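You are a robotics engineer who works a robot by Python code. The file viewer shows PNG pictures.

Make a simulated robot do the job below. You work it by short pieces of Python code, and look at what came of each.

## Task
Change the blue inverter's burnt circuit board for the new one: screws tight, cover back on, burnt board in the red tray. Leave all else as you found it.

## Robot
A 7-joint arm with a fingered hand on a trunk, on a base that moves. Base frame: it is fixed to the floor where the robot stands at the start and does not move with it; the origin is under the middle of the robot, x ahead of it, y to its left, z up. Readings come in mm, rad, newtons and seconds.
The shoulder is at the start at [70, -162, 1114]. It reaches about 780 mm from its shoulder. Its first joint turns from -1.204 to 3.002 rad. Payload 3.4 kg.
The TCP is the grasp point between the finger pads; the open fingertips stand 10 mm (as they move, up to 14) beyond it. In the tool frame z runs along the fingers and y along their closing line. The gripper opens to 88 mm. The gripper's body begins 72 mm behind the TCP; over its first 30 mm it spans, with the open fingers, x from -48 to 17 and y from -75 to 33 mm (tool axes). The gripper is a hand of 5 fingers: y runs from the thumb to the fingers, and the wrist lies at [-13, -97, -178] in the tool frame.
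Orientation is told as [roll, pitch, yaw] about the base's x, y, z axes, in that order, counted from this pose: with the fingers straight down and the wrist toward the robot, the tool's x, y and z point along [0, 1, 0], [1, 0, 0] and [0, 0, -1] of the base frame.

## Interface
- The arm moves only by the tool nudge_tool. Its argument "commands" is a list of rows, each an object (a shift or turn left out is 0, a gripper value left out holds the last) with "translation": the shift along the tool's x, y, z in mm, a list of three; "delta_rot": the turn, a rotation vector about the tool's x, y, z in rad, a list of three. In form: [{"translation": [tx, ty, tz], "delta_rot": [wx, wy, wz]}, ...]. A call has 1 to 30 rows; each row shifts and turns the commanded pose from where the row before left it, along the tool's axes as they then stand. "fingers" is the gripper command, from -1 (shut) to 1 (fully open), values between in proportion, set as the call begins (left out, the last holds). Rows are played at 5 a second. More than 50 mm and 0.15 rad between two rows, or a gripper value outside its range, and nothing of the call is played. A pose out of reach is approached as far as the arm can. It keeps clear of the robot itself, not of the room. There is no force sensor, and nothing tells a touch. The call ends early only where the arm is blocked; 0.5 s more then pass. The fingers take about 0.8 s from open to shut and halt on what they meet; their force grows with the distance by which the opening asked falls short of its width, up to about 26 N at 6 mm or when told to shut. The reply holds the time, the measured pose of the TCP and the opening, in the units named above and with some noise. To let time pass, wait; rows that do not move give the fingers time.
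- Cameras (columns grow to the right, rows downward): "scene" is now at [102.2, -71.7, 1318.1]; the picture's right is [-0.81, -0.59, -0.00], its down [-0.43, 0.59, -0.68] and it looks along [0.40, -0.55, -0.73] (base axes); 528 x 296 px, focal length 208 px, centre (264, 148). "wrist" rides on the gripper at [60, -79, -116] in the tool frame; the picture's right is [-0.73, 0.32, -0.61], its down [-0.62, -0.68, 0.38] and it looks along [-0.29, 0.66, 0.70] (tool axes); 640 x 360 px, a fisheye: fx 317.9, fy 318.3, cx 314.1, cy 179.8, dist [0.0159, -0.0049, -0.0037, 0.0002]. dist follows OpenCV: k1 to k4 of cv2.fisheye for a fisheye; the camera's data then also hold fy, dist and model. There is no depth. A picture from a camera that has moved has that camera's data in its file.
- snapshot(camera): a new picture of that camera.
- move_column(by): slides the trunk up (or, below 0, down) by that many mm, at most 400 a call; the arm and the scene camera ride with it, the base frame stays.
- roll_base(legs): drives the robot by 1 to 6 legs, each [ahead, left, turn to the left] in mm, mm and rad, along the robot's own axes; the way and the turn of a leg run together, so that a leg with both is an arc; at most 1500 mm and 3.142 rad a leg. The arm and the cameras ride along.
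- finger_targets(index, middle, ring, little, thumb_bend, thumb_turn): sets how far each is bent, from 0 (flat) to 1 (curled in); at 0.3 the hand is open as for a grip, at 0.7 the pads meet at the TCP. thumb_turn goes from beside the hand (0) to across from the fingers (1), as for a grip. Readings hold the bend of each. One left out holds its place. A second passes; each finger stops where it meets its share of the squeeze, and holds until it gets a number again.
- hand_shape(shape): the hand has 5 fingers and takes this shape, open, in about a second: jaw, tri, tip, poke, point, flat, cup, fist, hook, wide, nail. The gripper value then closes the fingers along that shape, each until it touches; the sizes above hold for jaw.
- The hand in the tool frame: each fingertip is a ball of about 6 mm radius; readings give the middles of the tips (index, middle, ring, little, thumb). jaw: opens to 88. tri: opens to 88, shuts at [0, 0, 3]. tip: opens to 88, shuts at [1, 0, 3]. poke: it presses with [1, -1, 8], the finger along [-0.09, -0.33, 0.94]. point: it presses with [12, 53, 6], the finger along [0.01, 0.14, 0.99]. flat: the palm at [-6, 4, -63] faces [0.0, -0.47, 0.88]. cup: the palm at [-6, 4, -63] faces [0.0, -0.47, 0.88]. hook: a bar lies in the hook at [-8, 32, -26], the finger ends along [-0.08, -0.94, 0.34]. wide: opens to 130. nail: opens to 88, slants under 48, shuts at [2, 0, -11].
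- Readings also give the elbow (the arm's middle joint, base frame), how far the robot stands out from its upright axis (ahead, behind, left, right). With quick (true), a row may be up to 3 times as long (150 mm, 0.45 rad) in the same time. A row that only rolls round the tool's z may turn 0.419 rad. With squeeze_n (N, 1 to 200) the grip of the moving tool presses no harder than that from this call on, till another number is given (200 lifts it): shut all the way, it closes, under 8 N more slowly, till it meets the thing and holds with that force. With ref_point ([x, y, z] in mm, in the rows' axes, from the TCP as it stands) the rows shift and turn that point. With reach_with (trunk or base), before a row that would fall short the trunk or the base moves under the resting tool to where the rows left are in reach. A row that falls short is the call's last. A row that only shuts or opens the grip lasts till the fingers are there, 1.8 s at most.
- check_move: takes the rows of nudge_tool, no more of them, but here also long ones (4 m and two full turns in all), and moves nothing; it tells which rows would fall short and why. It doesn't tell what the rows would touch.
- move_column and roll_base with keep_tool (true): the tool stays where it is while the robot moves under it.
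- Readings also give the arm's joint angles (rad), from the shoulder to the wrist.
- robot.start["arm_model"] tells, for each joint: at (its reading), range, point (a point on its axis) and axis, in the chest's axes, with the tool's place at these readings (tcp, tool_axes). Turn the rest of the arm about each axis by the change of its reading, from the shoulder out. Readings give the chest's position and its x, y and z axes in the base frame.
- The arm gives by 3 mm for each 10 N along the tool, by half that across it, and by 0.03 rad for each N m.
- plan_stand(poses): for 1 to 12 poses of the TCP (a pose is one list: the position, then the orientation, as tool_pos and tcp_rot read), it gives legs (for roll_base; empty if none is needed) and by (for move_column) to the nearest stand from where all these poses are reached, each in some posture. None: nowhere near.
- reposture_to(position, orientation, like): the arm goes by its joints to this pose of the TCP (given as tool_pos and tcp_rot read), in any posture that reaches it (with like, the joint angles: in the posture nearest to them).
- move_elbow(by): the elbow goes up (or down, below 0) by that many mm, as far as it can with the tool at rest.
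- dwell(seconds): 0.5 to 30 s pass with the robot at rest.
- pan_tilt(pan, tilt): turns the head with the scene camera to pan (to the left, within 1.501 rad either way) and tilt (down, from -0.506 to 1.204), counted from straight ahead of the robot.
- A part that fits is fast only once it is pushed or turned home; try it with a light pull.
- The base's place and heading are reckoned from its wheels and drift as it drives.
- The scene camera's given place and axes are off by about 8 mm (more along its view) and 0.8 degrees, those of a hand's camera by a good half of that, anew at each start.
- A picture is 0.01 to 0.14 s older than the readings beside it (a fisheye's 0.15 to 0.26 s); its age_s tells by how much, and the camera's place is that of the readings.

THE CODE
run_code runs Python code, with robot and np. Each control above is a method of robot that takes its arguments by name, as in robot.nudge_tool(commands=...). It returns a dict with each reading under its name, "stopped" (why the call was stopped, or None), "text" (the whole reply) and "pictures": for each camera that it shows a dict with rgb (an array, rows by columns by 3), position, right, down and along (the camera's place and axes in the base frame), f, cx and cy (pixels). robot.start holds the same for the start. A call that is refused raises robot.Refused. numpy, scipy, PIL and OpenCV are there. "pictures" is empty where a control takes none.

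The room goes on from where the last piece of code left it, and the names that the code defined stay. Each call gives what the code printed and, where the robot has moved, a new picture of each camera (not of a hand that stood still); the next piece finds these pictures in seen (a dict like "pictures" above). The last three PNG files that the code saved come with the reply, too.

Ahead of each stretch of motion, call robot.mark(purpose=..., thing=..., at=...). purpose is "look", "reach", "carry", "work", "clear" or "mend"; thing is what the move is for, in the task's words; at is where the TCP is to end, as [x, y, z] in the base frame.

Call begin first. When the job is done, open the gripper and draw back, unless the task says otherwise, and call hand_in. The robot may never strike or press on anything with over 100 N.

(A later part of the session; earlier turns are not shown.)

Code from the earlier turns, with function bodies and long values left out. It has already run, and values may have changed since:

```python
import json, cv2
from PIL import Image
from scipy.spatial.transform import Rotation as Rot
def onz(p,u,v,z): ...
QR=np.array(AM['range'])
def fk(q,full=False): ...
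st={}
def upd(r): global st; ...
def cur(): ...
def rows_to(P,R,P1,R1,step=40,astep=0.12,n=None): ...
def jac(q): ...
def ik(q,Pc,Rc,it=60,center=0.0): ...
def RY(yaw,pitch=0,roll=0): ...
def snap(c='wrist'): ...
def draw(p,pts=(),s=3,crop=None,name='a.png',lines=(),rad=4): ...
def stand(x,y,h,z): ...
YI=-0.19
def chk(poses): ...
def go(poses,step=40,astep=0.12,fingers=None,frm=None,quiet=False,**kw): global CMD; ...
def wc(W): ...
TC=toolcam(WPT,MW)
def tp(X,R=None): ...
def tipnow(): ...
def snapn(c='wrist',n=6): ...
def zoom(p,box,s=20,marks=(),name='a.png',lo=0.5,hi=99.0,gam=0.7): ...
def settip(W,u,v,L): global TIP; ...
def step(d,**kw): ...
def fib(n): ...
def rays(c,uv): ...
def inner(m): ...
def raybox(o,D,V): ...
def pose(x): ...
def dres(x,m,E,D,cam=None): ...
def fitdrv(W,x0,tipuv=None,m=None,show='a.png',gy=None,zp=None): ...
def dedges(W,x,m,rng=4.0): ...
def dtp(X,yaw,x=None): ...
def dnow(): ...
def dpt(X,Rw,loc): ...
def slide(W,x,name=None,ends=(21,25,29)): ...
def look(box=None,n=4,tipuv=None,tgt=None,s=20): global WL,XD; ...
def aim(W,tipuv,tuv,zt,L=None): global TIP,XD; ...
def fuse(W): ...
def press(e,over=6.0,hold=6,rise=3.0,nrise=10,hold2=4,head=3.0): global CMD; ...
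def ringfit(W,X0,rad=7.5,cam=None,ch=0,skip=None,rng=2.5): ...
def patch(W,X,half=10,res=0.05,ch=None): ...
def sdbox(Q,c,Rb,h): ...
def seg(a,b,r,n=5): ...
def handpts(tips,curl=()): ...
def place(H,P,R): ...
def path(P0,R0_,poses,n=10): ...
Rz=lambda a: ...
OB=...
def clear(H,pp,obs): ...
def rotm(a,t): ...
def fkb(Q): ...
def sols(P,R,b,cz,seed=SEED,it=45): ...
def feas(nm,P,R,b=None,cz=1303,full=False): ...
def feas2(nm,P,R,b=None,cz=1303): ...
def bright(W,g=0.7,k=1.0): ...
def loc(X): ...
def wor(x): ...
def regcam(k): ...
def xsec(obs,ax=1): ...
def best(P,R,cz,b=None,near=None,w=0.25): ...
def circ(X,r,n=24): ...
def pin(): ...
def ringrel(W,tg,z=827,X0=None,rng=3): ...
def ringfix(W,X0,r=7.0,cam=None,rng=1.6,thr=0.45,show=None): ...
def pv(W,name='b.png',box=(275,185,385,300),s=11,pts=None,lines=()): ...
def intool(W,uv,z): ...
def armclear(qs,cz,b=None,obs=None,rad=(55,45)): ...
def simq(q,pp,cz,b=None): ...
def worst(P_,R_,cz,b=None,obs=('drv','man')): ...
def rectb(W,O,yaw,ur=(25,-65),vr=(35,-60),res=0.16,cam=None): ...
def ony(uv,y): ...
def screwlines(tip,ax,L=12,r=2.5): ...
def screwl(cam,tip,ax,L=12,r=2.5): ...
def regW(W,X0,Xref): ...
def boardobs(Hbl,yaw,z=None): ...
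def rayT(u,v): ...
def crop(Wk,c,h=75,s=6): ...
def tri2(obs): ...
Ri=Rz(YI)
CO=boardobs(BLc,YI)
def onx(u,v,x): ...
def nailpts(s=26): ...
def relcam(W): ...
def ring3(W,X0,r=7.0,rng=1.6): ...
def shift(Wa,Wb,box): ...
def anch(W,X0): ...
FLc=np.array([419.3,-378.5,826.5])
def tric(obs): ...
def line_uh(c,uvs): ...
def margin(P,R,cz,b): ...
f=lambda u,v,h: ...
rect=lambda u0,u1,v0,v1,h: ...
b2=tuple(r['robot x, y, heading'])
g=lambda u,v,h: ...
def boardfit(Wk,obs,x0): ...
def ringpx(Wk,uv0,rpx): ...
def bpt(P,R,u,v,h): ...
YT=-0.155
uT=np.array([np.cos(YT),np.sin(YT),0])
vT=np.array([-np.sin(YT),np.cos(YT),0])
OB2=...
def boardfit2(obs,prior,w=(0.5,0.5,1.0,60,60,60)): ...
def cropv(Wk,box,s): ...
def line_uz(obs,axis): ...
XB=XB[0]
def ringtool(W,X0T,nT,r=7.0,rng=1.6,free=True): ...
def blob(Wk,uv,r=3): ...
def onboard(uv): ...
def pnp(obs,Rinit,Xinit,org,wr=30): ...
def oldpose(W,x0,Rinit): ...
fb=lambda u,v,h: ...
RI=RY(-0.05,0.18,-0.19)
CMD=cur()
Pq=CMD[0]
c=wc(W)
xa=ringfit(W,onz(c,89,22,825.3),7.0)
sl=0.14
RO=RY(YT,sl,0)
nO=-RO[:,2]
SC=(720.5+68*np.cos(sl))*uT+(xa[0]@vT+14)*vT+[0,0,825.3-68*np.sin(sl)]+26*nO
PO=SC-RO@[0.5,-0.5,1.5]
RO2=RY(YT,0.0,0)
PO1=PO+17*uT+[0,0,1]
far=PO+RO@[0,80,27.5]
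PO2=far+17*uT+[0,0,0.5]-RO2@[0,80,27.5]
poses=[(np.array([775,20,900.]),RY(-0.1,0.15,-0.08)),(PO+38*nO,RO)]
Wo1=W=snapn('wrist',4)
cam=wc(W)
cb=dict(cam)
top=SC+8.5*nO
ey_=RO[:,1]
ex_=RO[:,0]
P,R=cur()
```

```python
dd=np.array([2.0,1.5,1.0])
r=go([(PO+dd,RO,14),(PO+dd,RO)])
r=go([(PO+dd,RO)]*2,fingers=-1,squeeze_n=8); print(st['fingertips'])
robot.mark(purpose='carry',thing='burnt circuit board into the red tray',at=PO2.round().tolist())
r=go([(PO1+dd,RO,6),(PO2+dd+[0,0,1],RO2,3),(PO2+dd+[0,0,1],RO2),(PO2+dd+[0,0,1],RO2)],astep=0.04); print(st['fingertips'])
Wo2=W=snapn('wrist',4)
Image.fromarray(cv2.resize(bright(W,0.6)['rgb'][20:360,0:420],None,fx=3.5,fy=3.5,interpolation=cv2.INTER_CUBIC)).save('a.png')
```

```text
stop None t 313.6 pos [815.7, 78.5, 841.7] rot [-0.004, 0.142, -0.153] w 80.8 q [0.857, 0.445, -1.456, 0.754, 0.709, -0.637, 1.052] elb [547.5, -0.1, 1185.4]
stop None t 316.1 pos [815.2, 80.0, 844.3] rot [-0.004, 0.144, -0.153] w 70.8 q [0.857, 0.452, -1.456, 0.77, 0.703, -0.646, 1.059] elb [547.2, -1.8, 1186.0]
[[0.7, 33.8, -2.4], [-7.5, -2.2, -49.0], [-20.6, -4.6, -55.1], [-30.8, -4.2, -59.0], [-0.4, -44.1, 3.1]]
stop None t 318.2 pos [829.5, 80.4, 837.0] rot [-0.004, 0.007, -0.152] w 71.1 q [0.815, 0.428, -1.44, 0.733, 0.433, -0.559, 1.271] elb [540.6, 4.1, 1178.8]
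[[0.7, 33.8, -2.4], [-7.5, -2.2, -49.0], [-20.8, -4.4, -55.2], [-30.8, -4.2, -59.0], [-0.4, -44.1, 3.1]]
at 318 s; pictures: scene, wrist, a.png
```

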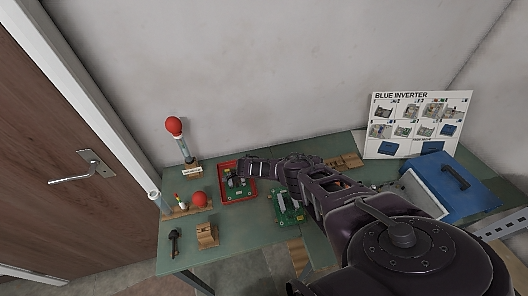

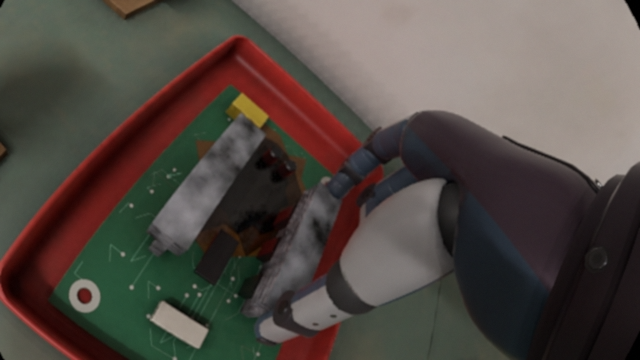

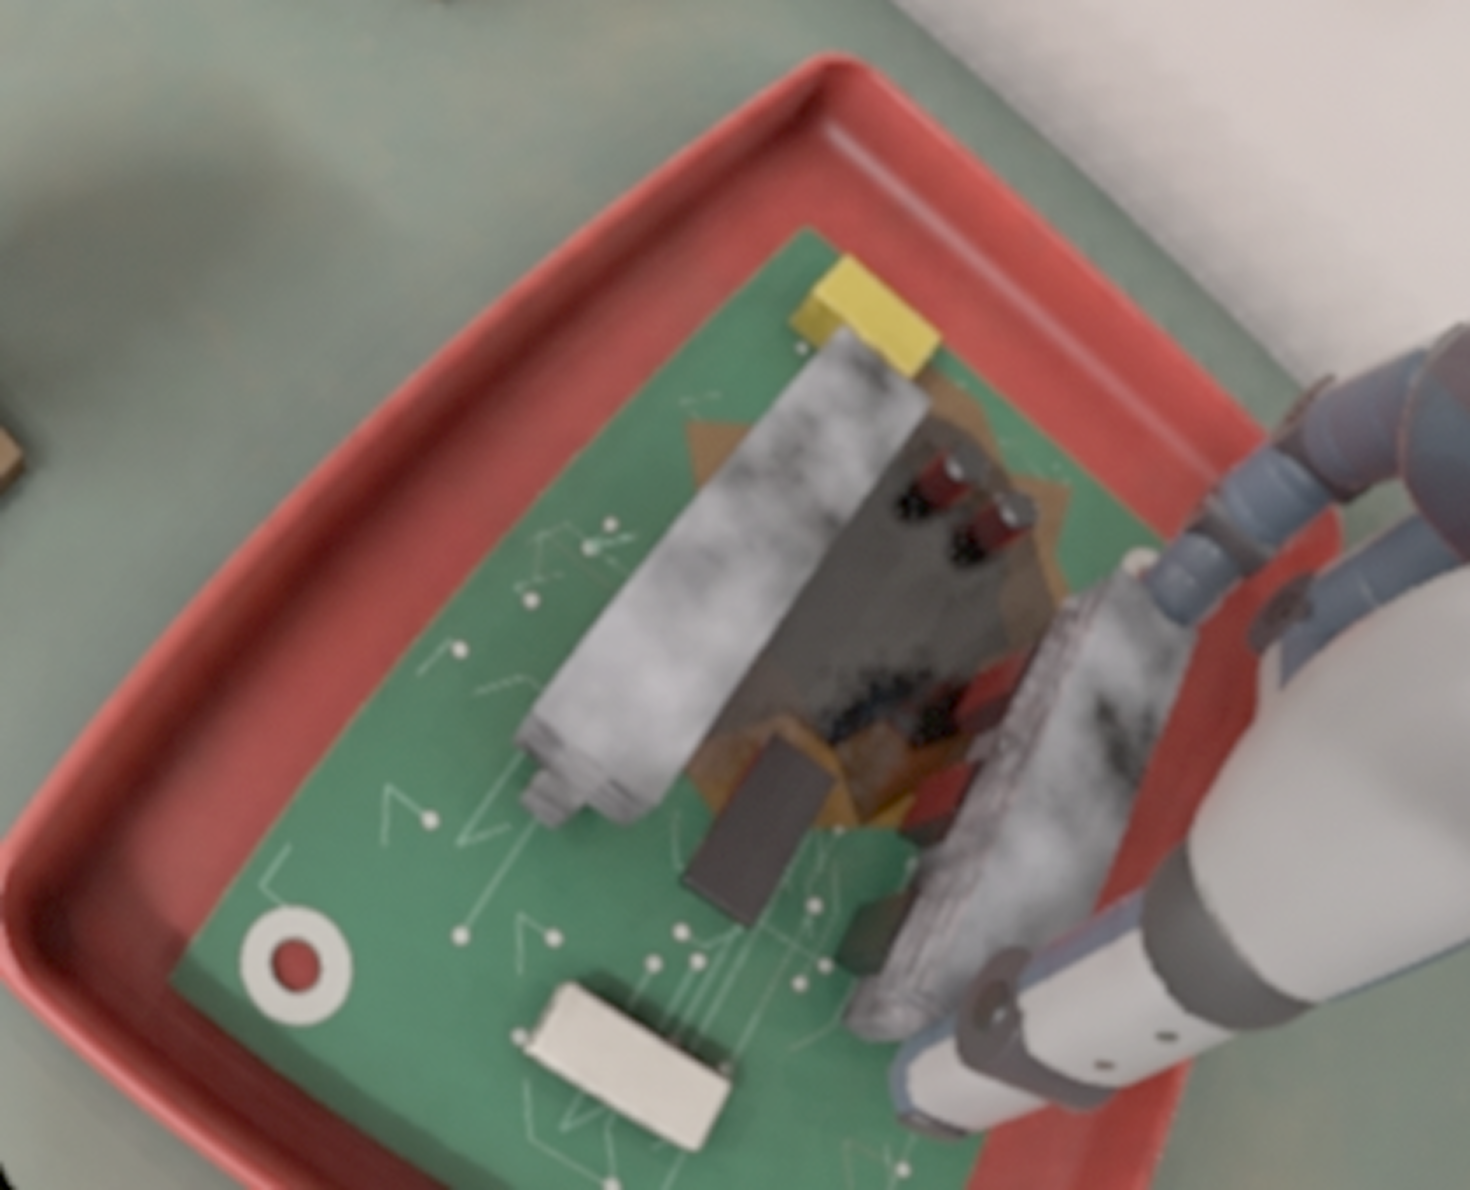

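```python
robot.mark(purpose='clear',thing='burnt circuit board',at=[815,40,900])
Pq=CMD[0]
r=go([(Pq+[0,0,1.5],RO2)]*2,fingers=86/44-1,squeeze_n=200)
r=go([(Pq+[0,0,35],RO2,18),(np.array([812,30,915.]),RY(-0.2,0,0))])
Wo3=snapn('wrist',3)
SF=np.array([414.5,-356.5,830.])
def tripts(op=20):
    h=op/2+6.3
    H=[]
    for xx in (7,-7): H+=seg((xx,h,3),(xx+1,h+8,-14),6.3)+seg((xx+1,h+8,-14),(xx+2,h/2+24,-33),7.5)+seg((xx+2,h/2+24,-33),(xx+2,22,-62),9)
    H+=seg((0,-h,2.5),(0,-h-10,-14),7)+seg((0,-h-10,-14),(0,-h/2-24,-42),8.5)+seg((0,-h/2-24,-42),(0,-30,-80),13)
    for xx,dz in ((-22,-6),(-34,-12)): H+=seg((xx,22,-58+dz),(xx,29,-22+dz),8)+seg((xx,29,-22+dz),(xx,6,-19+dz),7)+seg((xx,6,-19+dz),(xx,-4,-42+dz),7)
    for xx in (-36,-15,6): H+=seg((xx,20,-62),(xx,-65,-108),12,8)
    H+=[(60,-79,-116,14),(64,-88,-126,14),(-13,-97,-178,45),(-13,-80,-140,35)]
    return np.array(H)
GO={'rel1':(f(5,49.5,5),Ri,np.array([13.3,13,23.3])),'sock':(f(5,49.5,-3),Ri,np.array([15.5,16,6.])),'lip':(f(-21,0,-12),Ri,np.array([2.6,150,8.])),'guideL':(f(14,15,-2),Ri,np.array([6.5,2.5,7.])),'guideF':(f(-15,-14,-2),Ri,np.array([2.5,6.5,7.])),'post':(f(0,0,-5),Ri,np.array([5.5,5.5,3.5])),'lpl':OB['lpl']}
for al in (0,-0.3,-0.5,-0.7,-0.9,-1.1):
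    R=RY(YI+al,0,0); P=f(-8.3,22.5,3.5)-R@[0,1,3]; Ht=tripts(14); HP=place(Ht,P,R)
    m=margin(P,R,1375,b2)
    print(al,{k:round(float((sdbox(HP,*o_)-Ht[:,3]).min()),1) for k,o_ in GO.items()},None if m is None else (round(m[0],2),m[1].round(1)))
```

```text
stop None t 319.0 pos [827.6, 79.5, 836.4] rot [-0.002, 0.004, -0.152] w 76.9 q [0.81, 0.428, -1.438, 0.737, 0.419, -0.562, 1.281] elb [540.8, 5.0, 1178.2]
stop None t 320.7 pos [809.8, 27.9, 914.2] rot [-0.002, 0.0, -0.2] w 84.3 q [0.864, 0.777, -1.422, 1.29, 0.442, -0.813, 1.353] elb [521.5, -94.4, 1221.1]
0 {'rel1': -1.7, 'sock': -2.3, 'lip': 1.0, 'guideL': -3.2, 'guideF': 22.0, 'post': 4.9, 'lpl': 85.3} (np.float64(0.58), array([-0.1,  1.1, -1.7,  0.6, -1.7, -0.8, -2.3]))
-0.3 {'rel1': 4.6, 'sock': 1.7, 'lip': 1.0, 'guideL': -1.3, 'guideF': 17.8, 'post': 2.0, 'lpl': 60.1} (np.float64(0.52), array([-0.6,  1.1, -0.6,  0.9, -1.9, -0.4, -2.5]))
-0.5 {'rel1': 7.4, 'sock': 4.2, 'lip': 1.0, 'guideL': -1.0, 'guideF': 15.1, 'post': 0.7, 'lpl': 46.7} (np.float64(0.47), array([-0.7,  0.6,  0.5,  1. ,  1.4, -0.3, -0.3]))
-0.7 {'rel1': 4.9, 'sock': 2.0, 'lip': 1.0, 'guideL': -3.2, 'guideF': 12.7, 'post': -0.1, 'lpl': 39.4} (np.float64(0.45), array([-0.7,  0.6,  0.5,  1.1,  0.7, -0.3,  0.4]))
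-0.9 {'rel1': 2.3, 'sock': -0.2, 'lip': 1.1, 'guideL': -3.6, 'guideF': 10.5, 'post': -0.4, 'lpl': 38.1} (np.float64(0.51), array([-0.6,  0.6,  0.6,  1.2,  0.4, -0.5,  0.8]))
-1.1 {'rel1': -0.4, 'sock': -2.6, 'lip': 1.8, 'guideL': -2.3, 'guideF': 8.9, 'post': 0.4, 'lpl': 38.8} (np.float64(0.54), array([-0.6,  0.5,  0.6,  1.2,  0.2, -0.6,  1.1]))
at 321 s; pictures: scene, wrist
```

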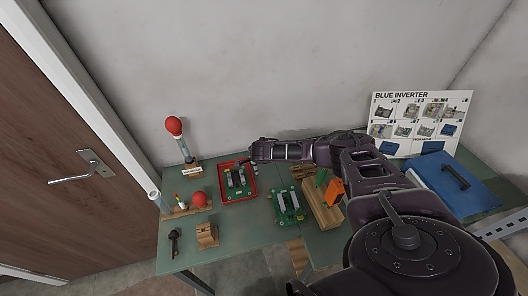

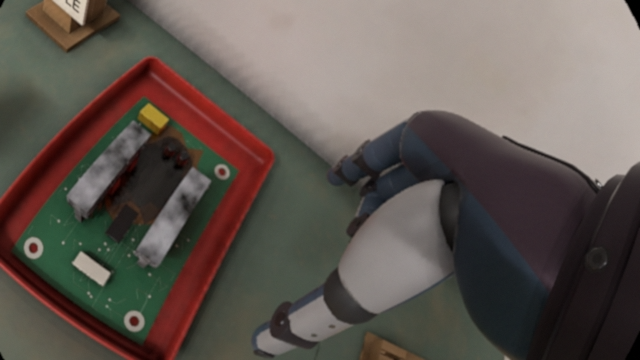

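```python
names=[n for n,v in globals().items() if callable(v) and getattr(v,'__module__',None) in (None,'__main__',__name__) and not n.startswith('_')]
S=snap('scene'); draw(S,[],3,None,'a.png')
W=snap('wrist'); draw(W,[],2,None,'b.png')
print({k:(np.round(v,3) if not isinstance(v,(str,dict,type(None))) else '') for k,v in st.items() if k not in('pictures','text')})
```

```text
{'stopped': '', 'time_s': np.float64(320.7), 'tool_pos': array([809.8,  27.9, 914.2]), 'tcp_rot': array([-0.002,  0.   , -0.2  ]), 'width': np.float64(84.3), 'shape': '', 'bend': array([0.32, 0.93, 0.95, 0.96, 0.33, 0.97]), 'fingertips': array([[  0.8,  47.4,   2.9],
       [ -8.2,  -3.1, -39.7],
       [-21.5,  -5.9, -46.3],
       [-31. ,  -6.5, -51.6],
       [  0. , -48.7,   2.5]]), 'joint angles': array([ 0.864,  0.777, -1.422,  1.29 ,  0.442, -0.813,  1.353]), 'elbow': array([ 521.5,  -94.4, 1221.1]), "joints allow a turn about the tool's z of": array([ 1.396, -0.524]), 'trunk travel left (down, up)': array([-863.,   77.]), 'robot x, y, heading': array([220.4 , 225.8 ,   0.15]), 'stands out': array([610., 261., 261., 426.]), 'chest position': array([ 219.8,  220.8, 1374.1]), 'chest axes': array([[ 0.989,  0.147, -0.001],
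       [-0.147,  0.989,  0.002],
       [ 0.001, -0.001,  1.   ]]), 'head pan, tilt': array([-0.548,  0.848])}
at 321 s; pictures: a.png, b.png
```

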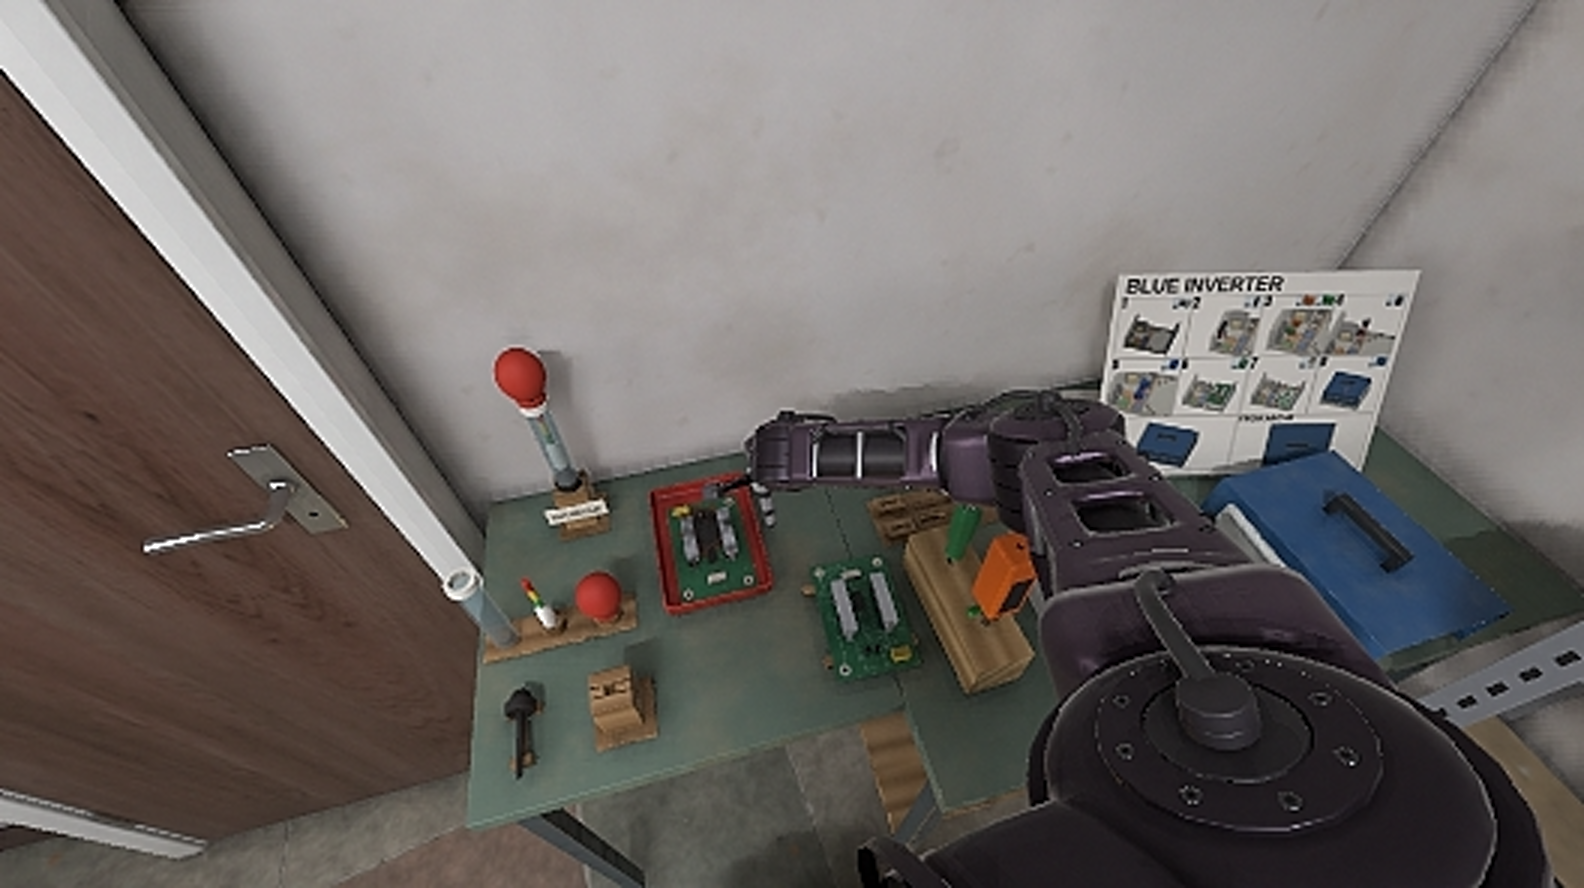

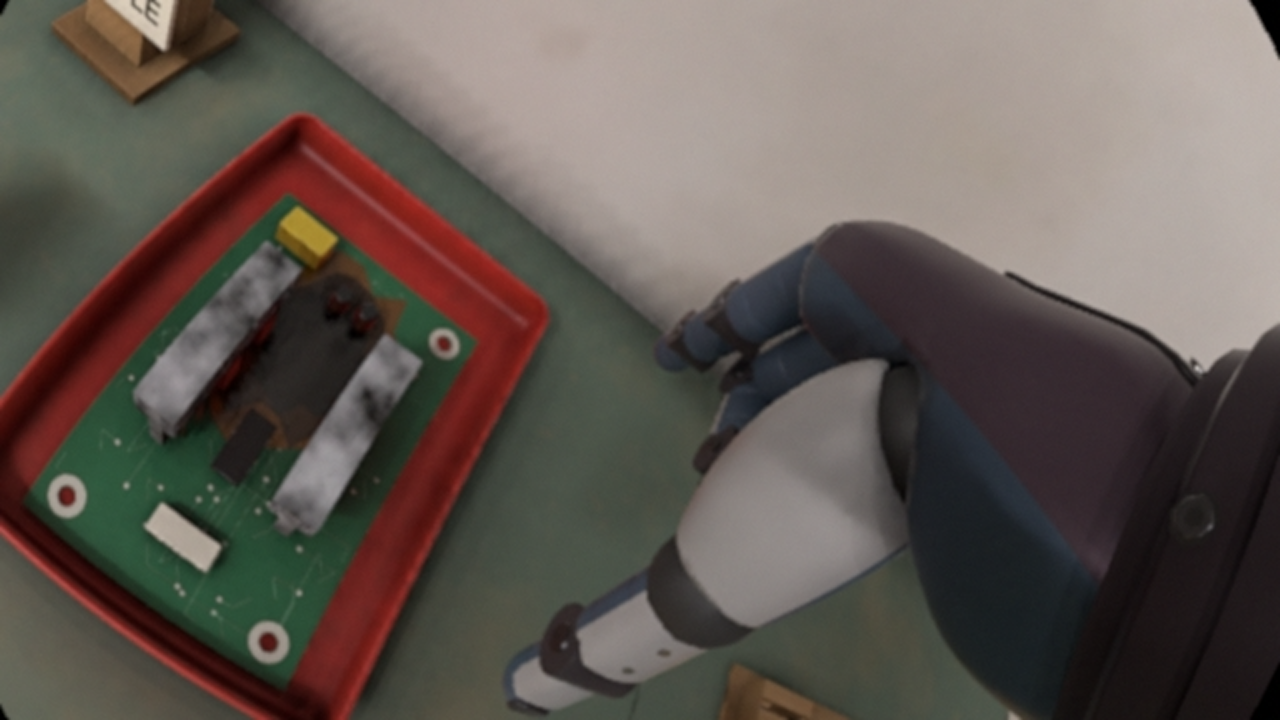

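```python
for nm in ('OB','GO','CO','OB2','NO'):
    print(nm)
    for k,o in globals()[nm].items(): print('  ',k,np.round(o[0],1),np.round(np.arctan2(o[1][1,0],o[1][0,0]),3),np.round(o[2],1))
print(TC['position'],TC['right'],TC['down'],TC['along'])
print(np.round(robot.start['arm_model']['joints'][0]['range'],3) if 'joints' in robot.start['arm_model'] else robot.start['arm_model'].keys())
print(st['text'])
```

```text
OB
   drv [ 557.8 -146.9  975.7] 1.465 [20.6 20.6 53. ]
   slide [ 557.3 -141.4  913.8] 1.465 [25.5  4.   3.5]
   blk [ 603. -152.  835.] -0.155 [100  34  35]
   man [ 641. -154.  935.] 0.0 [15 15 62]
   lpl [ 513.5 -242.   851.5] -0.19 [95.   5.  51.5]
GO
   rel1 [ 433.6 -330.8  831.5] -0.19 [13.3 13.  23.3]
   sock [ 433.6 -330.8  823.5] -0.19 [15.5 16.   6. ]
   lip [ 398.7 -374.5  814.5] -0.19 [  2.6 150.    8. ]
   guideL [ 435.9 -366.4  824.5] -0.19 [6.5 2.5 7. ]
   guideF [ 401.9 -389.4  824.5] -0.19 [2.5 6.5 7. ]
   post [ 419.3 -378.5  821.5] -0.19 [5.5 5.5 3.5]
   lpl [ 513.5 -242.   851.5] -0.19 [95.   5.  51.5]
CO
   Lfin [ 483.4 -405.7  852.5] -0.19 [34.   9.   8.5]
   Lstem [ 483.4 -405.7  835.5] -0.19 [34.   3.5  9. ]
   Ltr [ 484.6 -399.8  834.5] -0.19 [24.   3.5  8. ]
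   Rfin [ 473.8 -455.8  852.5] -0.19 [34.   9.   8.5]
   Rstem [ 473.8 -455.8  835.5] -0.19 [34.   3.5  9. ]
   conn [ 533.  -441.7  829.5] -0.19 [ 5.5 12.   3. ]
   yel [ 407.8 -444.1  831.5] -0.19 [ 6 10  5]
   cap [ 428.8 -419.6  832.5] -0.19 [ 4. 10.  6.]
   rel1 [ 433.5 -331.9  831.5] -0.19 [13. 13. 23.]
   rel2 [ 477.7 -340.4  831.5] -0.19 [13. 13. 23.]
   lpl [ 513.5 -242.   851.5] -0.19 [95.   5.  51.5]
   rpl [ 466.1 -496.   851.5] -0.19 [96.  5. 50.]
OB2
   drv [ 557.8 -146.9  975.7] 1.465 [20.6 20.6 53. ]
   slide [ 557.3 -141.4  913.8] 1.465 [25.5  4.   3.5]
   blk [ 603. -152.  835.] -0.155 [100  34  35]
   man [ 641. -154.  935.] 0.0 [15 15 62]
   lpl [ 513.5 -242.   851.5] -0.19 [95.   5.  51.5]
   bulb [775. 270. 850.] 0.0 [25. 25. 50.]
   samp [950. 272. 950.] 0.0 [ 30.  30. 200.]
   wall [1030.    0. 1000.] -0.155 [ 50. 900. 400.]
NO
   fin [644.1 -64.  839.3] -0.195 [34.   8.3  8.5]
   stem [644.1 -64.  822.3] -0.195 [34.   3.5  9. ]
   fin2 [654.4 -12.2 839.3] -0.195 [34.   8.3  8.5]
   conn [702.8 -48.3 816.3] -0.195 [ 5.3 12.   3. ]
   blk [ 603. -152.  835.] -0.155 [100  34  35]
   man [ 641. -154.  935.] 0.0 [15 15 62]
   drv [ 557.8 -146.9  975.7] 1.465 [20.6 20.6 53. ]
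   slide [ 557.3 -141.4  913.8] 1.465 [25.5  4.   3.5]
[  60.5  -77.  -114.5] [-0.724  0.324 -0.609] [-0.626 -0.681  0.381] [-0.291  0.657  0.696]
dict_keys(['at', 'range', 'point', 'axis', 'slides', 'tcp', 'tool_axes'])
time_s: 320.7
tool_pos: [809.8, 27.9, 914.2]
tcp_rot: [-0.002, 0.0, -0.2]
width: 84.3
shape: nail
bend: [0.32, 0.93, 0.95, 0.96, 0.33, 0.97]
fingertips: [[0.8, 47.4, 2.9], [-8.2, -3.1, -39.7], [-21.5, -5.9, -46.3], [-31.0, -6.5, -51.6], [0.0, -48.7, 2.5]]
joint angles: [0.864, 0.777, -1.422, 1.29, 0.442, -0.813, 1.353]
elbow: [521.5, -94.4, 1221.1]
joints allow a turn about the tool's z of: [1.396, -0.524]
trunk travel left (down, up): [-863.0, 77.0]
robot x, y, heading: [220.4, 225.8, 0.15]
stands out: [610.0, 261.0, 261.0, 426.0]
chest position: [219.8, 220.8, 1374.1]
chest axes: [[0.9892, 0.1468, -0.0011], [-0.1468, 0.9892, 0.0016], [0.0013, -0.0014, 1.0]]
head pan, tilt: [-0.548, 0.848]
at 321 s; pictures: none, as the robot has not moved
```

```python
CMD=cur(); P,R=cur(); q=np.array(st['joint angles'])
SC=np.array([414.5,-356.5,826.5])
yw=-0.65
poses=[((770,-170,965),RY(-0.35)),((640,-320,985),RY(-0.55)),((470,-365,930),RY(yw)),((420,-360,880),RY(yw)),((414.5,-356.5,833),RY(yw))]
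pp=path(P,R,poses,10)
qs,me=simq(q,pp,1374,b=b2); print('ikerr',me); 
for i in range(9,len(qs),10): print(np.round(qs[i],2))
obs=dict(OB2); obs['rpl']=CO['rpl']; obs['cover']=(np.array([458,-633,860.]),Rz(np.radians(-98.6)),np.array([129,93,60])); obs['post']=(np.array([275,-517,1000.]),np.eye(3),np.array([25,25,600]))
clear(tripts(60),pp[:40],obs); print(armclear(qs,1374,b=b2,obs=obs))
clear(tripts(14),pp[40:],GO)
chk(poses[:4])
```

```text
ikerr 65.9700269595142
[ 0.85  1.21 -1.43  1.32  0.73 -0.57  1.17]
[ 0.65  1.57 -1.51  1.37  0.72 -0.26  1.39]
[ 1.22  1.73 -2.49  1.46 -0.64 -0.3   2.83]
[ 1.02  1.63 -2.49  1.53 -0.54 -0.48  2.83]
[ 0.94  1.48 -2.51  1.48 -0.41 -0.55  2.83]
   drv 75.6 at step 17 pt [  60.  -79. -116.   14.]
   slide 129.8 at step 15 pt [  0. -46. -14.   8.]
   blk 84.3 at step 7 pt [  0. -36.   2.   7.]
   man 34.1 at step 12 pt [  0. -46. -14.   8.]
   lpl 74.0 at step 17 pt [  0. -36.   2.   7.]
   bulb 196.6 at step 0 pt [  60.  -79. -116.   14.]
   samp 224.5 at step 0 pt [  60.  -79. -116.   14.]
   wall 120.5 at step 0 pt [  8.  44. -14.   8.]
   rpl 69.6 at step 39 pt [-34.  29. -34.   8.]
   cover 83.5 at step 39 pt [-34.  29. -34.   8.]
   post 129.7 at step 39 pt [-36. -16. -82.  12.]
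{'drv': 90, 'slide': 195, 'blk': 199, 'man': 96, 'lpl': 127, 'bulb': 259, 'samp': 264, 'wall': 225, 'rpl': 228, 'cover': 232, 'post': 167}
   rel1 7.6 at step 4 pt [  0. -13.   2.   7.]
   sock 5.4 at step 9 pt [  0. -13.   2.   7.]
   lip 1.0 at step 9 pt [  0. -13.   2.   7.]
   guideL -2.5 at step 9 pt [ 7. 13.  3.  6.]
   guideF 14.0 at step 9 pt [-7. 13.  3.  6.]
   post -0.5 at step 9 pt [-7. 13.  3.  6.]
   lpl 50.2 at step 9 pt [  60.  -79. -116.   14.]
every row is in reach
fingertips at the last pose, as now bent (base frame): [[460.0, -388.0, 877.0], [415.0, -363.0, 920.0], [405.0, -372.0, 927.0], [398.0, -380.0, 932.0], [383.0, -330.0, 878.0]]
at 321 s; pictures: scene, wrist
```

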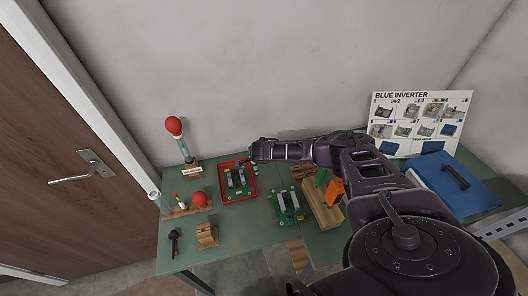

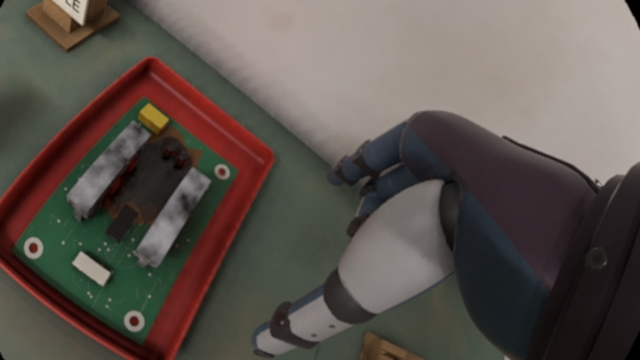

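```python
print(robot.start['arm_model']['range'])
for yw in (-0.3,-0.5,-0.65,-0.8,-1.0):
    for cz in (1320,1374,1420):
        Q,W_,m=sols(np.array([414.5,-356.5,833]),RY(yw),b2,cz)
        if len(Q)==0: print(yw,cz,None); continue
        out=[]
        for nm,k in (('J6<0',(Q[:,5]<0)&(Q[:,2]<0.6)),('J6>0',(Q[:,5]>0)&(Q[:,2]<0.6))):
            if k.any():
                i=np.where(k)[0][m[k].argmax()]; out.append((nm,round(m[i],2),np.round(Q[i],2).tolist()))
        print(yw,cz,out)
```

```text
[[-1.15192, 2.96706], [-0.40143, 2.56563], [-2.56563, 2.56563], [0.03491, 2.51327], [-2.86234, 2.86234], [-1.41372, 1.41372], [-3.00197, 3.00197]]
-0.3 1320 [('J6<0', np.float64(0.45), [-0.66, 1.38, -0.94, 1.07, -1.7, -0.64, -2.55]), ('J6>0', np.float64(0.7), [-0.33, 1.41, -1.38, 1.07, 1.55, 0.72, 0.58])]
-0.3 1374 [('J6<0', np.float64(0.68), [-0.44, 1.14, -0.97, 0.72, -2.07, -0.59, -2.32]), ('J6>0', np.float64(0.69), [-0.15, 1.17, -1.58, 0.72, 1.47, 0.73, 0.75])]
-0.3 1420 None
-0.5 1320 [('J6<0', np.float64(0.36), [0.03, 1.44, -1.8, 1.19, -1.26, -0.7, -2.64]), ('J6>0', np.float64(0.77), [-0.34, 1.44, -1.35, 1.19, 1.82, 0.64, 0.48])]
-0.5 1374 [('J6<0', np.float64(0.53), [-0.62, 1.13, -0.62, 0.89, -1.92, -0.39, -2.48]), ('J6>0', np.float64(0.84), [-0.29, 1.22, -1.3, 0.89, 1.63, 0.57, 0.61])]
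-0.5 1420 [('J6<0', np.float64(0.3), [-0.04, 0.9, -1.98, 0.33, -1.41, -0.68, -2.1]), ('J6>0', np.float64(0.29), [-0.01, 0.89, -2.14, 0.33, 1.86, 0.7, 1.05])]
-0.65 1320 [('J6<0', np.float64(0.32), [0.43, 1.44, -2.24, 1.26, -1.03, -0.7, -2.67]), ('J6>0', np.float64(0.81), [-0.33, 1.46, -1.34, 1.26, 2.04, 0.61, 0.38])]
-0.65 1374 [('J6<0', np.float64(0.48), [-0.67, 0.64, 0.55, 0.98, 1.49, -0.33, -0.52]), ('J6>0', np.float64(0.89), [-0.27, 1.25, -1.32, 0.98, 1.9, 0.53, 0.47])]
-0.65 1420 [('J6<0', np.float64(0.54), [0.05, 1.0, -1.99, 0.58, -1.17, -0.62, -2.3]), ('J6>0', np.float64(0.54), [0.04, 1.0, -1.97, 0.58, 1.95, 0.61, 0.84])]
-0.8 1320 [('J6<0', np.float64(0.24), [0.42, 1.46, -2.17, 1.32, -0.85, -0.65, -2.76]), ('J6>0', np.float64(0.59), [-0.32, 1.47, -1.32, 1.32, 2.28, 0.58, 0.27])]
-0.8 1374 [('J6<0', np.float64(0.48), [-0.67, 0.61, 0.58, 1.05, 1.03, -0.33, 0.02]), ('J6>0', np.float64(0.71), [-0.37, 1.26, -1.13, 1.05, 2.16, 0.46, 0.26])]
-0.8 1420 [('J6<0', np.float64(0.67), [-0.44, 0.59, 0.57, 0.71, 1.47, -0.29, -0.63]), ('J6>0', np.float64(0.67), [0.01, 1.06, -1.77, 0.71, 2.09, 0.51, 0.66])]
-1.0 1320 [('J6<0', np.float64(0.2), [-0.95, 0.73, 0.52, 1.39, 0.45, -0.47, 1.07]), ('J6>0', np.float64(0.28), [0.32, 1.48, -1.98, 1.39, 2.58, 0.6, 0.22])]
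-1.0 1374 [('J6<0', np.float64(0.47), [-0.68, 0.61, 0.53, 1.13, 0.53, -0.4, 0.7]), ('J6>0', np.float64(0.32), [-0.05, 1.3, -1.56, 1.13, 2.54, 0.52, 0.21])]
-1.0 1420 [('J6<0', np.float64(0.69), [-0.46, 0.56, 0.56, 0.81, 0.75, -0.28, 0.25]), ('J6>0', np.float64(0.48), [-0.35, 1.04, -0.89, 0.81, 2.38, 0.3, -0.03])]
at 321 s; pictures: none, as the robot has not moved
```

```python
C2,CR2=stand(*b2,1374)
def fkw(q_):
    r_=fk(q_); return CR2@r_[0]+C2, CR2@r_[1]
print(fkw(q)[0])
yw=-0.65
qg=np.array([-0.27,1.25,-1.32,0.98,1.9,0.53,0.47])
ppu=path(np.array([414.5,-356.5,833]),RY(yw),[((425,-362,900),RY(yw)),((470,-365,950),RY(yw))],10)
qsu,me=simq(qg,ppu,1374,b=b2); print(me,np.round(qsu[9],2),np.round(qsu[-1],2))
for nm,qa in (('now',q),('mid',qs[9]),('mid2',qs[19])):
    for qb in (qsu[9],qsu[-1]):
        L=[qa+(qb-qa)*t for t in np.linspace(0,1,21)]; ppj=[fkw(x) for x in L]
        print(nm,[np.round(p[0]).astype(int).tolist() for p in ppj[::4]])
        clear(tripts(60),ppj,{k:obs[k] for k in ('drv','man','lpl','blk')})
# how the Cartesian path fares with a damped solver, with a pitch on the way
r=robot.check_move(commands=rows_to(P,R,np.array([770,-170,965.]),RY(-0.35),60,0.25)); print(r.keys())
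```

```text
[811.842  34.868 916.348]
0.00034129313116742734 [-0.32  1.5  -1.33  1.28  2.04  0.58  0.4 ] [-0.28  1.67 -1.28  1.42  2.1   0.48  0.34]
now [[812, 35, 916], [694, -9, 835], [594, -64, 803], [520, -142, 805], [465, -244, 835], [425, -362, 900]]
   drv -39.2 at step 9 pt [ -13.  -97. -178.   45.]
   man 18.6 at step 7 pt [ -13.  -97. -178.   45.]
   lpl -16.9 at step 15 pt [  6.   8. -69.  12.]
   blk -40.5 at step 10 pt [-22.  24. -55.   8.]
now [[812, 35, 916], [697, -20, 845], [602, -82, 825], [536, -161, 839], [494, -258, 880], [470, -365, 950]]
   drv -49.5 at step 8 pt [ -13.  -97. -178.   45.]
   man -6.5 at step 8 pt [-34.  22. -70.   8.]
   lpl -15.5 at step 13 pt [-36.  20. -62.  12.]
   blk -40.0 at step 11 pt [  8.  44. -19.   8.]
mid [[770, -170, 965], [685, -173, 903], [608, -192, 871], [541, -230, 861], [481, -289, 870], [425, -362, 900]]
   drv -30.9 at step 9 pt [  60.  -79. -116.   14.]
   man -16.7 at step 4 pt [  0. -46. -14.   8.]
   lpl -11.7 at step 11 pt [-22.  18. -26.   7.]
   blk -9.4 at step 7 pt [ 7. 36.  3.  6.]
mid [[770, -170, 965], [685, -181, 915], [613, -204, 896], [555, -243, 897], [509, -299, 915], [470, -365, 950]]
   drv -7.6 at step 9 pt [  60.  -79. -116.   14.]
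   man -9.5 at step 4 pt [  0. -46. -14.   8.]
   lpl -10.0 at step 12 pt [  8.  42. -10.   6.]
   blk 13.4 at step 7 pt [ 7. 36.  3.  6.]
mid2 [[640, -320, 985], [596, -298, 947], [555, -289, 921], [516, -297, 905], [474, -322, 897], [425, -362, 900]]
   drv 51.7 at step 8 pt [  60.  -79. -116.   14.]
   man 99.0 at step 3 pt [  60.  -79. -116.   14.]
   lpl 22.8 at step 9 pt [  0. -36.   2.   7.]
   blk 103.4 at step 9 pt [  0. -36.   2.   7.]
mid2 [[640, -320, 985], [597, -304, 959], [561, -298, 946], [531, -306, 942], [502, -329, 943], [470, -365, 950]]
   drv 67.4 at step 6 pt [  60.  -79. -116.   14.]
   man 105.7 at step 2 pt [  60.  -79. -116.   14.]
   lpl 47.7 at step 9 pt [  0. -36.   2.   7.]
   blk 123.9 at step 8 pt [  0. -36.   2.   7.]
dict_keys(['stopped', 'text', 'every row is in reach', 'fingertips at the last pose, as now bent (base frame)', 'pictures'])
at 321 s; pictures: scene, wrist
```

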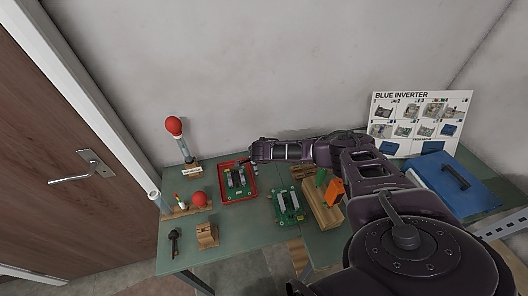

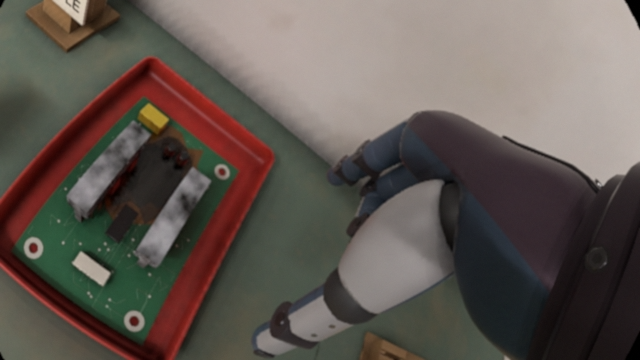

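```python
def simc(q_,pp_,cz,b,center):
    C,CR=stand(*b,cz); out=[]; me=0
    for P_,R_ in pp_:
        q_,ep,er=ik(q_,CR.T@(P_-C),CR.T@R_,it=25,center=center); out.append(q_); me=max(me,ep)
    return out,me
for y1,y2,pt,rl in ((-0.35,-0.55,0,0),(-0.2,-0.2,0,0),(-0.1,0.0,0,0),(-0.35,-0.55,0.2,0),(-0.35,-0.55,-0.2,0),(-0.35,-0.55,0,0.25),(-0.35,-0.55,0,-0.25),(-0.5,-0.9,0,0)):
    poses=[((770,-170,965),RY(y1,pt/2,rl/2)),((640,-320,985),RY(y2,pt,rl)),((470,-365,930),RY((yw+y2)/2,pt,rl)),((420,-360,880),RY(yw)),((414.5,-356.5,833),RY(yw))]
    pp=path(P,R,poses,14)
    for cen in (0,0.05):
        qs_,me=simc(q,pp,1374,b2,cen); print(y1,y2,pt,rl,cen,round(me,1),np.round(qs_[27],2),np.round(qs_[-1],2),'maxstep',np.abs(np.diff(qs_,axis=0)).max().round(2))
```

```text
-0.35 -0.55 0 0 0 58.9 [ 0.65  1.57 -1.51  1.37  0.72 -0.26  1.39] [ 0.9   1.44 -2.54  1.45 -0.49 -0.61  2.98] maxstep 0.46
-0.35 -0.55 0 0 0.05 34.8 [ 0.15  1.57 -1.01  1.37  0.72 -0.27  1.39] [-0.78  0.87  0.12  0.98 -0.48  0.07  1.93] maxstep 1.17
-0.2 -0.2 0 0 0 38.9 [ 0.62  1.55 -1.52  1.22  2.71 -0.14 -0.88] [-0.78  0.88  0.11  0.98  2.78 -0.07 -1.31] maxstep 1.4
-0.2 -0.2 0 0 0.05 0.0 [-0.02  1.55 -0.86  1.22  2.6  -0.14 -0.78] [-0.44  0.44  1.03  0.98  1.08 -0.66 -0.72] maxstep 0.85
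-0.1 0.0 0 0 0 0.0 [-0.27  1.48 -0.5   1.1   2.72 -0.35 -1.14] [-0.78  0.87  0.12  0.98  2.64 -0.07 -1.19] maxstep 0.44
-0.1 0.0 0 0 0.05 0.0 [-0.43  1.44 -0.26  1.1   2.52 -0.38 -1.01] [-0.44  0.44  1.03  0.98  1.08 -0.66 -0.72] maxstep 0.19
-0.35 -0.55 0.2 0 0 13.1 [ 0.77  1.51 -1.52  1.2   1.56 -0.45  0.52] [ 0.41  1.16 -2.49  0.98  2.23  0.79  0.7 ] maxstep 1.61
-0.35 -0.55 0.2 0 0.05 11.5 [ 0.31  1.5  -1.01  1.2   1.51 -0.49  0.51] [-0.31  1.25 -1.24  0.98  1.88  0.51  0.46] maxstep 1.33
-0.35 -0.55 -0.2 0 0 99.5 [ 0.38  1.58 -1.37  1.46 -0.28 -0.4   2.4 ] [ 0.6   1.39 -2.23  1.38 -0.49 -0.6   2.98] maxstep 0.61
-0.35 -0.55 -0.2 0 0.05 33.2 [-0.11  1.58 -0.88  1.46 -0.29 -0.41  2.42] [-0.77  0.83  0.2   0.98 -0.98  0.1   2.35] maxstep 0.98
-0.35 -0.55 0 0.25 0 0.0 [-0.73  1.49 -0.11  1.22  2.6  -0.12 -0.42] [-0.78  0.85  0.16  0.98  2.34 -0.09 -0.94] maxstep 0.86
-0.35 -0.55 0 0.25 0.05 0.0 [-0.75  1.48 -0.07  1.22  2.47 -0.13 -0.32] [-0.44  0.44  1.03  0.98  1.09 -0.65 -0.72] maxstep 0.53
-0.35 -0.55 0 -0.25 0 0.0 [ 0.71  1.53 -1.5   1.45  0.57 -0.6   1.37] [-0.74  0.75  0.35  0.98 -1.39  0.19  2.6 ] maxstep 1.38
-0.35 -0.55 0 -0.25 0.05 0.5 [ 0.26  1.52 -1.03  1.45  0.58 -0.62  1.33] [-0.79  0.89  0.07  0.98 -0.04  0.06  1.54] maxstep 0.78
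-0.5 -0.9 0 0 0 58.1 [ 0.63  1.54 -1.43  1.43  0.67 -0.59  1.71] [ 0.9   1.43 -2.55  1.45 -0.5  -0.61  3.  ] maxstep 0.65
-0.5 -0.9 0 0 0.05 22.2 [ 0.2   1.53 -0.98  1.43  0.67 -0.6   1.68] [-0.77  0.83  0.2   0.98 -0.98  0.1   2.35] maxstep 0.92
at 321 s; pictures: none, as the robot has not moved
```

```python
yw=-0.65
poses=[((770,-170,965),RY(-0.1)),((640,-320,985),RY(0.0)),((470,-365,930),RY(-0.35)),((420,-358,872),RY(yw))]
pp=path(P,R,poses,10)
clear(tripts(60),pp[:36],obs)
chk(poses+[((414.5,-356.5,833),RY(yw))])
for cen in (0,0.05):
    qs_,me=simc(q,pp,1374,b2,cen); print(armclear(qs_,1374,b=b2,obs=obs))
```

```text
drv 66.0 at step 15 pt [  60.  -79. -116.   14.]
   slide 136.1 at step 14 pt [  0. -46. -14.   8.]
   blk 82.8 at step 7 pt [  0. -36.   2.   7.]
   man 41.5 at step 11 pt [  0. -46. -14.   8.]
   lpl 75.7 at step 16 pt [  0. -36.   2.   7.]
   bulb 197.9 at step 0 pt [  60.  -79. -116.   14.]
   samp 227.0 at step 0 pt [  60.  -79. -116.   14.]
   wall 120.7 at step 0 pt [  8.  44. -14.   8.]
   rpl 77.8 at step 35 pt [-34.  29. -34.   8.]
   cover 87.6 at step 35 pt [-34.  29. -34.   8.]
   post 120.7 at step 29 pt [ -13.  -97. -178.   45.]
every row is in reach
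fingertips at the last pose, as now bent (base frame): [[454.0, -384.0, 830.0], [410.0, -359.0, 873.0], [399.0, -369.0, 880.0], [392.0, -376.0, 885.0], [377.0, -326.0, 831.0]]
{'drv': 96, 'slide': 196, 'blk': 210, 'man': 92, 'lpl': 142, 'bulb': 261, 'samp': 266, 'wall': 225, 'rpl': 179, 'cover': 184, 'post': 121}
{'drv': 93, 'slide': 196, 'blk': 210, 'man': 92, 'lpl': 142, 'bulb': 261, 'samp': 266, 'wall': 225, 'rpl': 179, 'cover': 184, 'post': 121}
at 321 s; pictures: scene, wrist
```

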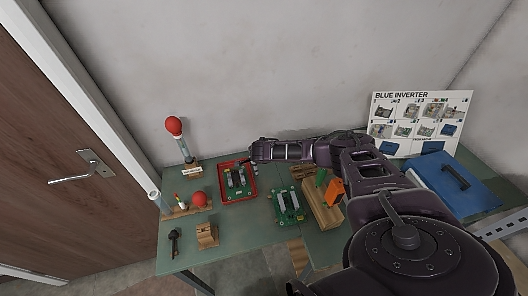

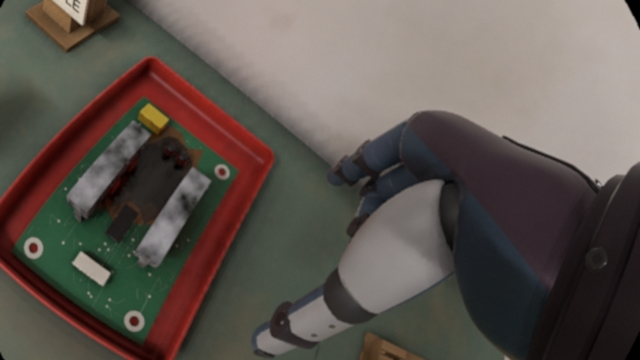

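```python
robot.mark(purpose='mend',thing='fallen screw in the inverter',at=[415,-356,832])
upd(robot.hand_shape(shape='tri'))
r=go(poses[:3]+[((440,-360,900),RY(-0.55))],step=40,astep=0.12,fingers=-0.6)
upd(robot.dwell(seconds=0.5)); print(st['fingertips'],st['bend'],st['chest position'])
W=snapn(); W1=W
draw(dict(wc(W),rgb=bright(W,0.7)['rgb']),[FLc,f(136,0,0),f(136,-81,0),SC+[0,0,-8],SC+[0,0,8]],2,None,'a.png')
```

```text
stop None t 327.3 pos [441.2, -360.0, 905.5] rot [0.006, 0.014, -0.532] w 16.8 q [2.185, 2.34, -2.571, 1.285, 1.379, -0.349, -0.166] elb [191.4, -180.7, 1241.6]
[[8.1, 15.5, 3.9], [-6.8, 13.6, 3.0], [-20.2, -5.6, -46.5], [-31.0, -6.5, -51.6], [-0.2, -15.7, 2.6]] [0.62, 0.62, 0.95, 0.96, 0.62, 1.0] [217.8, 220.1, 1375.6]
at 328 s; pictures: scene, wrist, a.png
```

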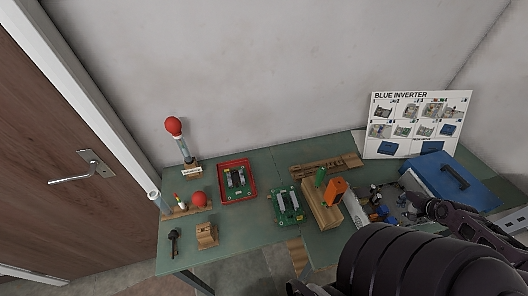

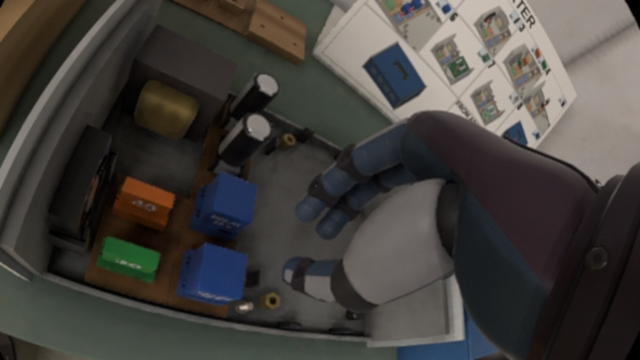

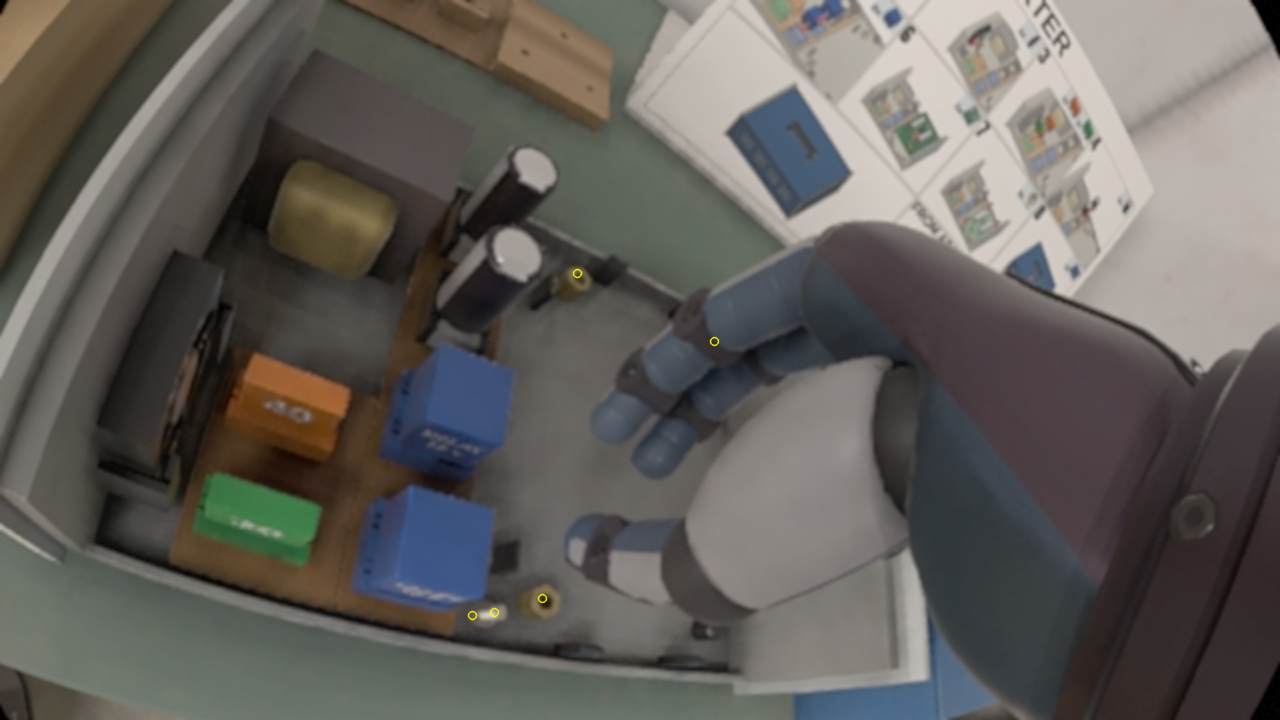

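```python
zoom(W,(225,280,290,320),16,name='a.png')
q=np.array(st['joint angles']); P,R=cur()
C2,CR2=stand(*b2,1375)
def selfmotion(q_,sgn,n=400,ds=0.03):
    p0,R0__=fk(q_); out=[]; prev=None
    for i in range(n):
        J=jac(q_)[2]; v=np.linalg.svd(J)[2][-1]
        if prev is None: v=v*np.sign(v[0])*sgn
        elif v@prev<0: v=-v
        prev=v; q_=q_+ds*v
        for _ in range(3):
            p,R_,J,pts=jac(q_); e=np.r_[(p0-p)/300,Rot.from_matrix(R0__@R_.T).as_rotvec()]; q_=q_+np.linalg.pinv(J)@e
        out.append(q_.copy())
    return out
L=selfmotion(q,-1)
for x in L[::15]:
    Wp=fk(x,True)[2]@CR2.T+C2; print(np.round(x,2),np.round(Wp[3]),round(min((x-QR[:,0]).min(),(QR[:,1]-x).min()),2))
print(np.round(Wp[[1,3,5]]))
```

```text
[ 2.21  2.37 -2.57  1.28  1.34 -0.34 -0.15] [ 193. -170. 1231.] -0.0
[ 2.06  2.19 -2.77  1.28  1.44 -0.1   0.04] [ 216. -198. 1272.] -0.21
[ 2.02  2.12 -2.84  1.28  1.2  -0.02  0.38] [ 228. -207. 1284.] -0.28
[ 2.02  2.11 -2.85  1.28  0.89 -0.01  0.7 ] [ 229. -207. 1286.] -0.29
[ 2.01  2.11 -2.86  1.28  0.58 -0.01  1.02] [ 230. -208. 1286.] -0.29
[ 2.01  2.1  -2.86  1.28  0.26 -0.01  1.34] [ 231. -208. 1287.] -0.3
[ 2.01  2.1  -2.86  1.28 -0.06 -0.01  1.66] [ 231. -208. 1287.] -0.3
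[ 2.01  2.1  -2.87  1.28 -0.37 -0.01  1.98] [ 231. -209. 1287.] -0.3
[ 2.01  2.1  -2.87  1.28 -0.69 -0.01  2.3 ] [ 232. -209. 1288.] -0.3
[ 2.01  2.09 -2.87  1.28 -1.   -0.01  2.62] [ 233. -209. 1289.] -0.31
[ 2.    2.08 -2.89  1.28 -1.31 -0.03  2.95] [ 236. -211. 1291.] -0.33
[ 1.94  1.95 -3.04  1.28 -1.42 -0.19  3.25] [ 264. -222. 1309.] -0.48
[ 1.98  1.77 -3.35  1.28 -1.31 -0.39  3.39] [ 308. -228. 1324.] -0.78
[ 2.19  1.68 -3.7   1.28 -1.25 -0.49  3.47] [ 332. -228. 1327.] -1.13
[ 2.48  1.65 -4.04  1.28 -1.22 -0.54  3.5 ] [ 343. -227. 1327.] -1.48
[ 2.77  1.64 -4.38  1.28 -1.2  -0.56  3.52] [ 350. -227. 1327.] -1.81
[ 3.07  1.64 -4.71  1.28 -1.19 -0.59  3.53] [ 355. -226. 1327.] -2.14
[ 3.38  1.64 -5.04  1.28 -1.17 -0.61  3.55] [ 361. -225. 1326.] -2.48
[ 3.67  1.65 -5.38  1.28 -1.15 -0.64  3.57] [ 368. -224. 1326.] -2.81
[ 3.96  1.68 -5.72  1.28 -1.12 -0.68  3.6 ] [ 378. -221. 1324.] -3.16
[ 4.17  1.77 -6.07  1.28 -1.05 -0.77  3.68] [ 400. -214. 1318.] -3.51
[ 4.21  1.94 -6.38  1.28 -0.91 -0.94  3.83] [ 438. -196. 1298.] -3.81
[ 4.12  2.14 -6.61  1.28 -0.72 -1.12  4.02] [ 468. -167. 1264.] -4.04
[ 3.98  2.33 -6.81  1.28 -0.51 -1.26  4.23] [ 480. -134. 1223.] -4.24
[ 3.82  2.49 -7.01  1.28 -0.29 -1.35  4.46] [ 473. -103. 1180.] -4.45
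[ 3.65  2.63 -7.22  1.28 -0.06 -1.39  4.69] [ 447.  -76. 1142.] -4.65
[ 3.46  2.73 -7.44  1.28  0.18 -1.37  4.92] [ 408.  -58. 1113.] -4.87
[[ 313.   78. 1375.]
 [ 408.  -58. 1113.]
 [ 353. -313. 1079.]]
at 328 s; pictures: a.png
```

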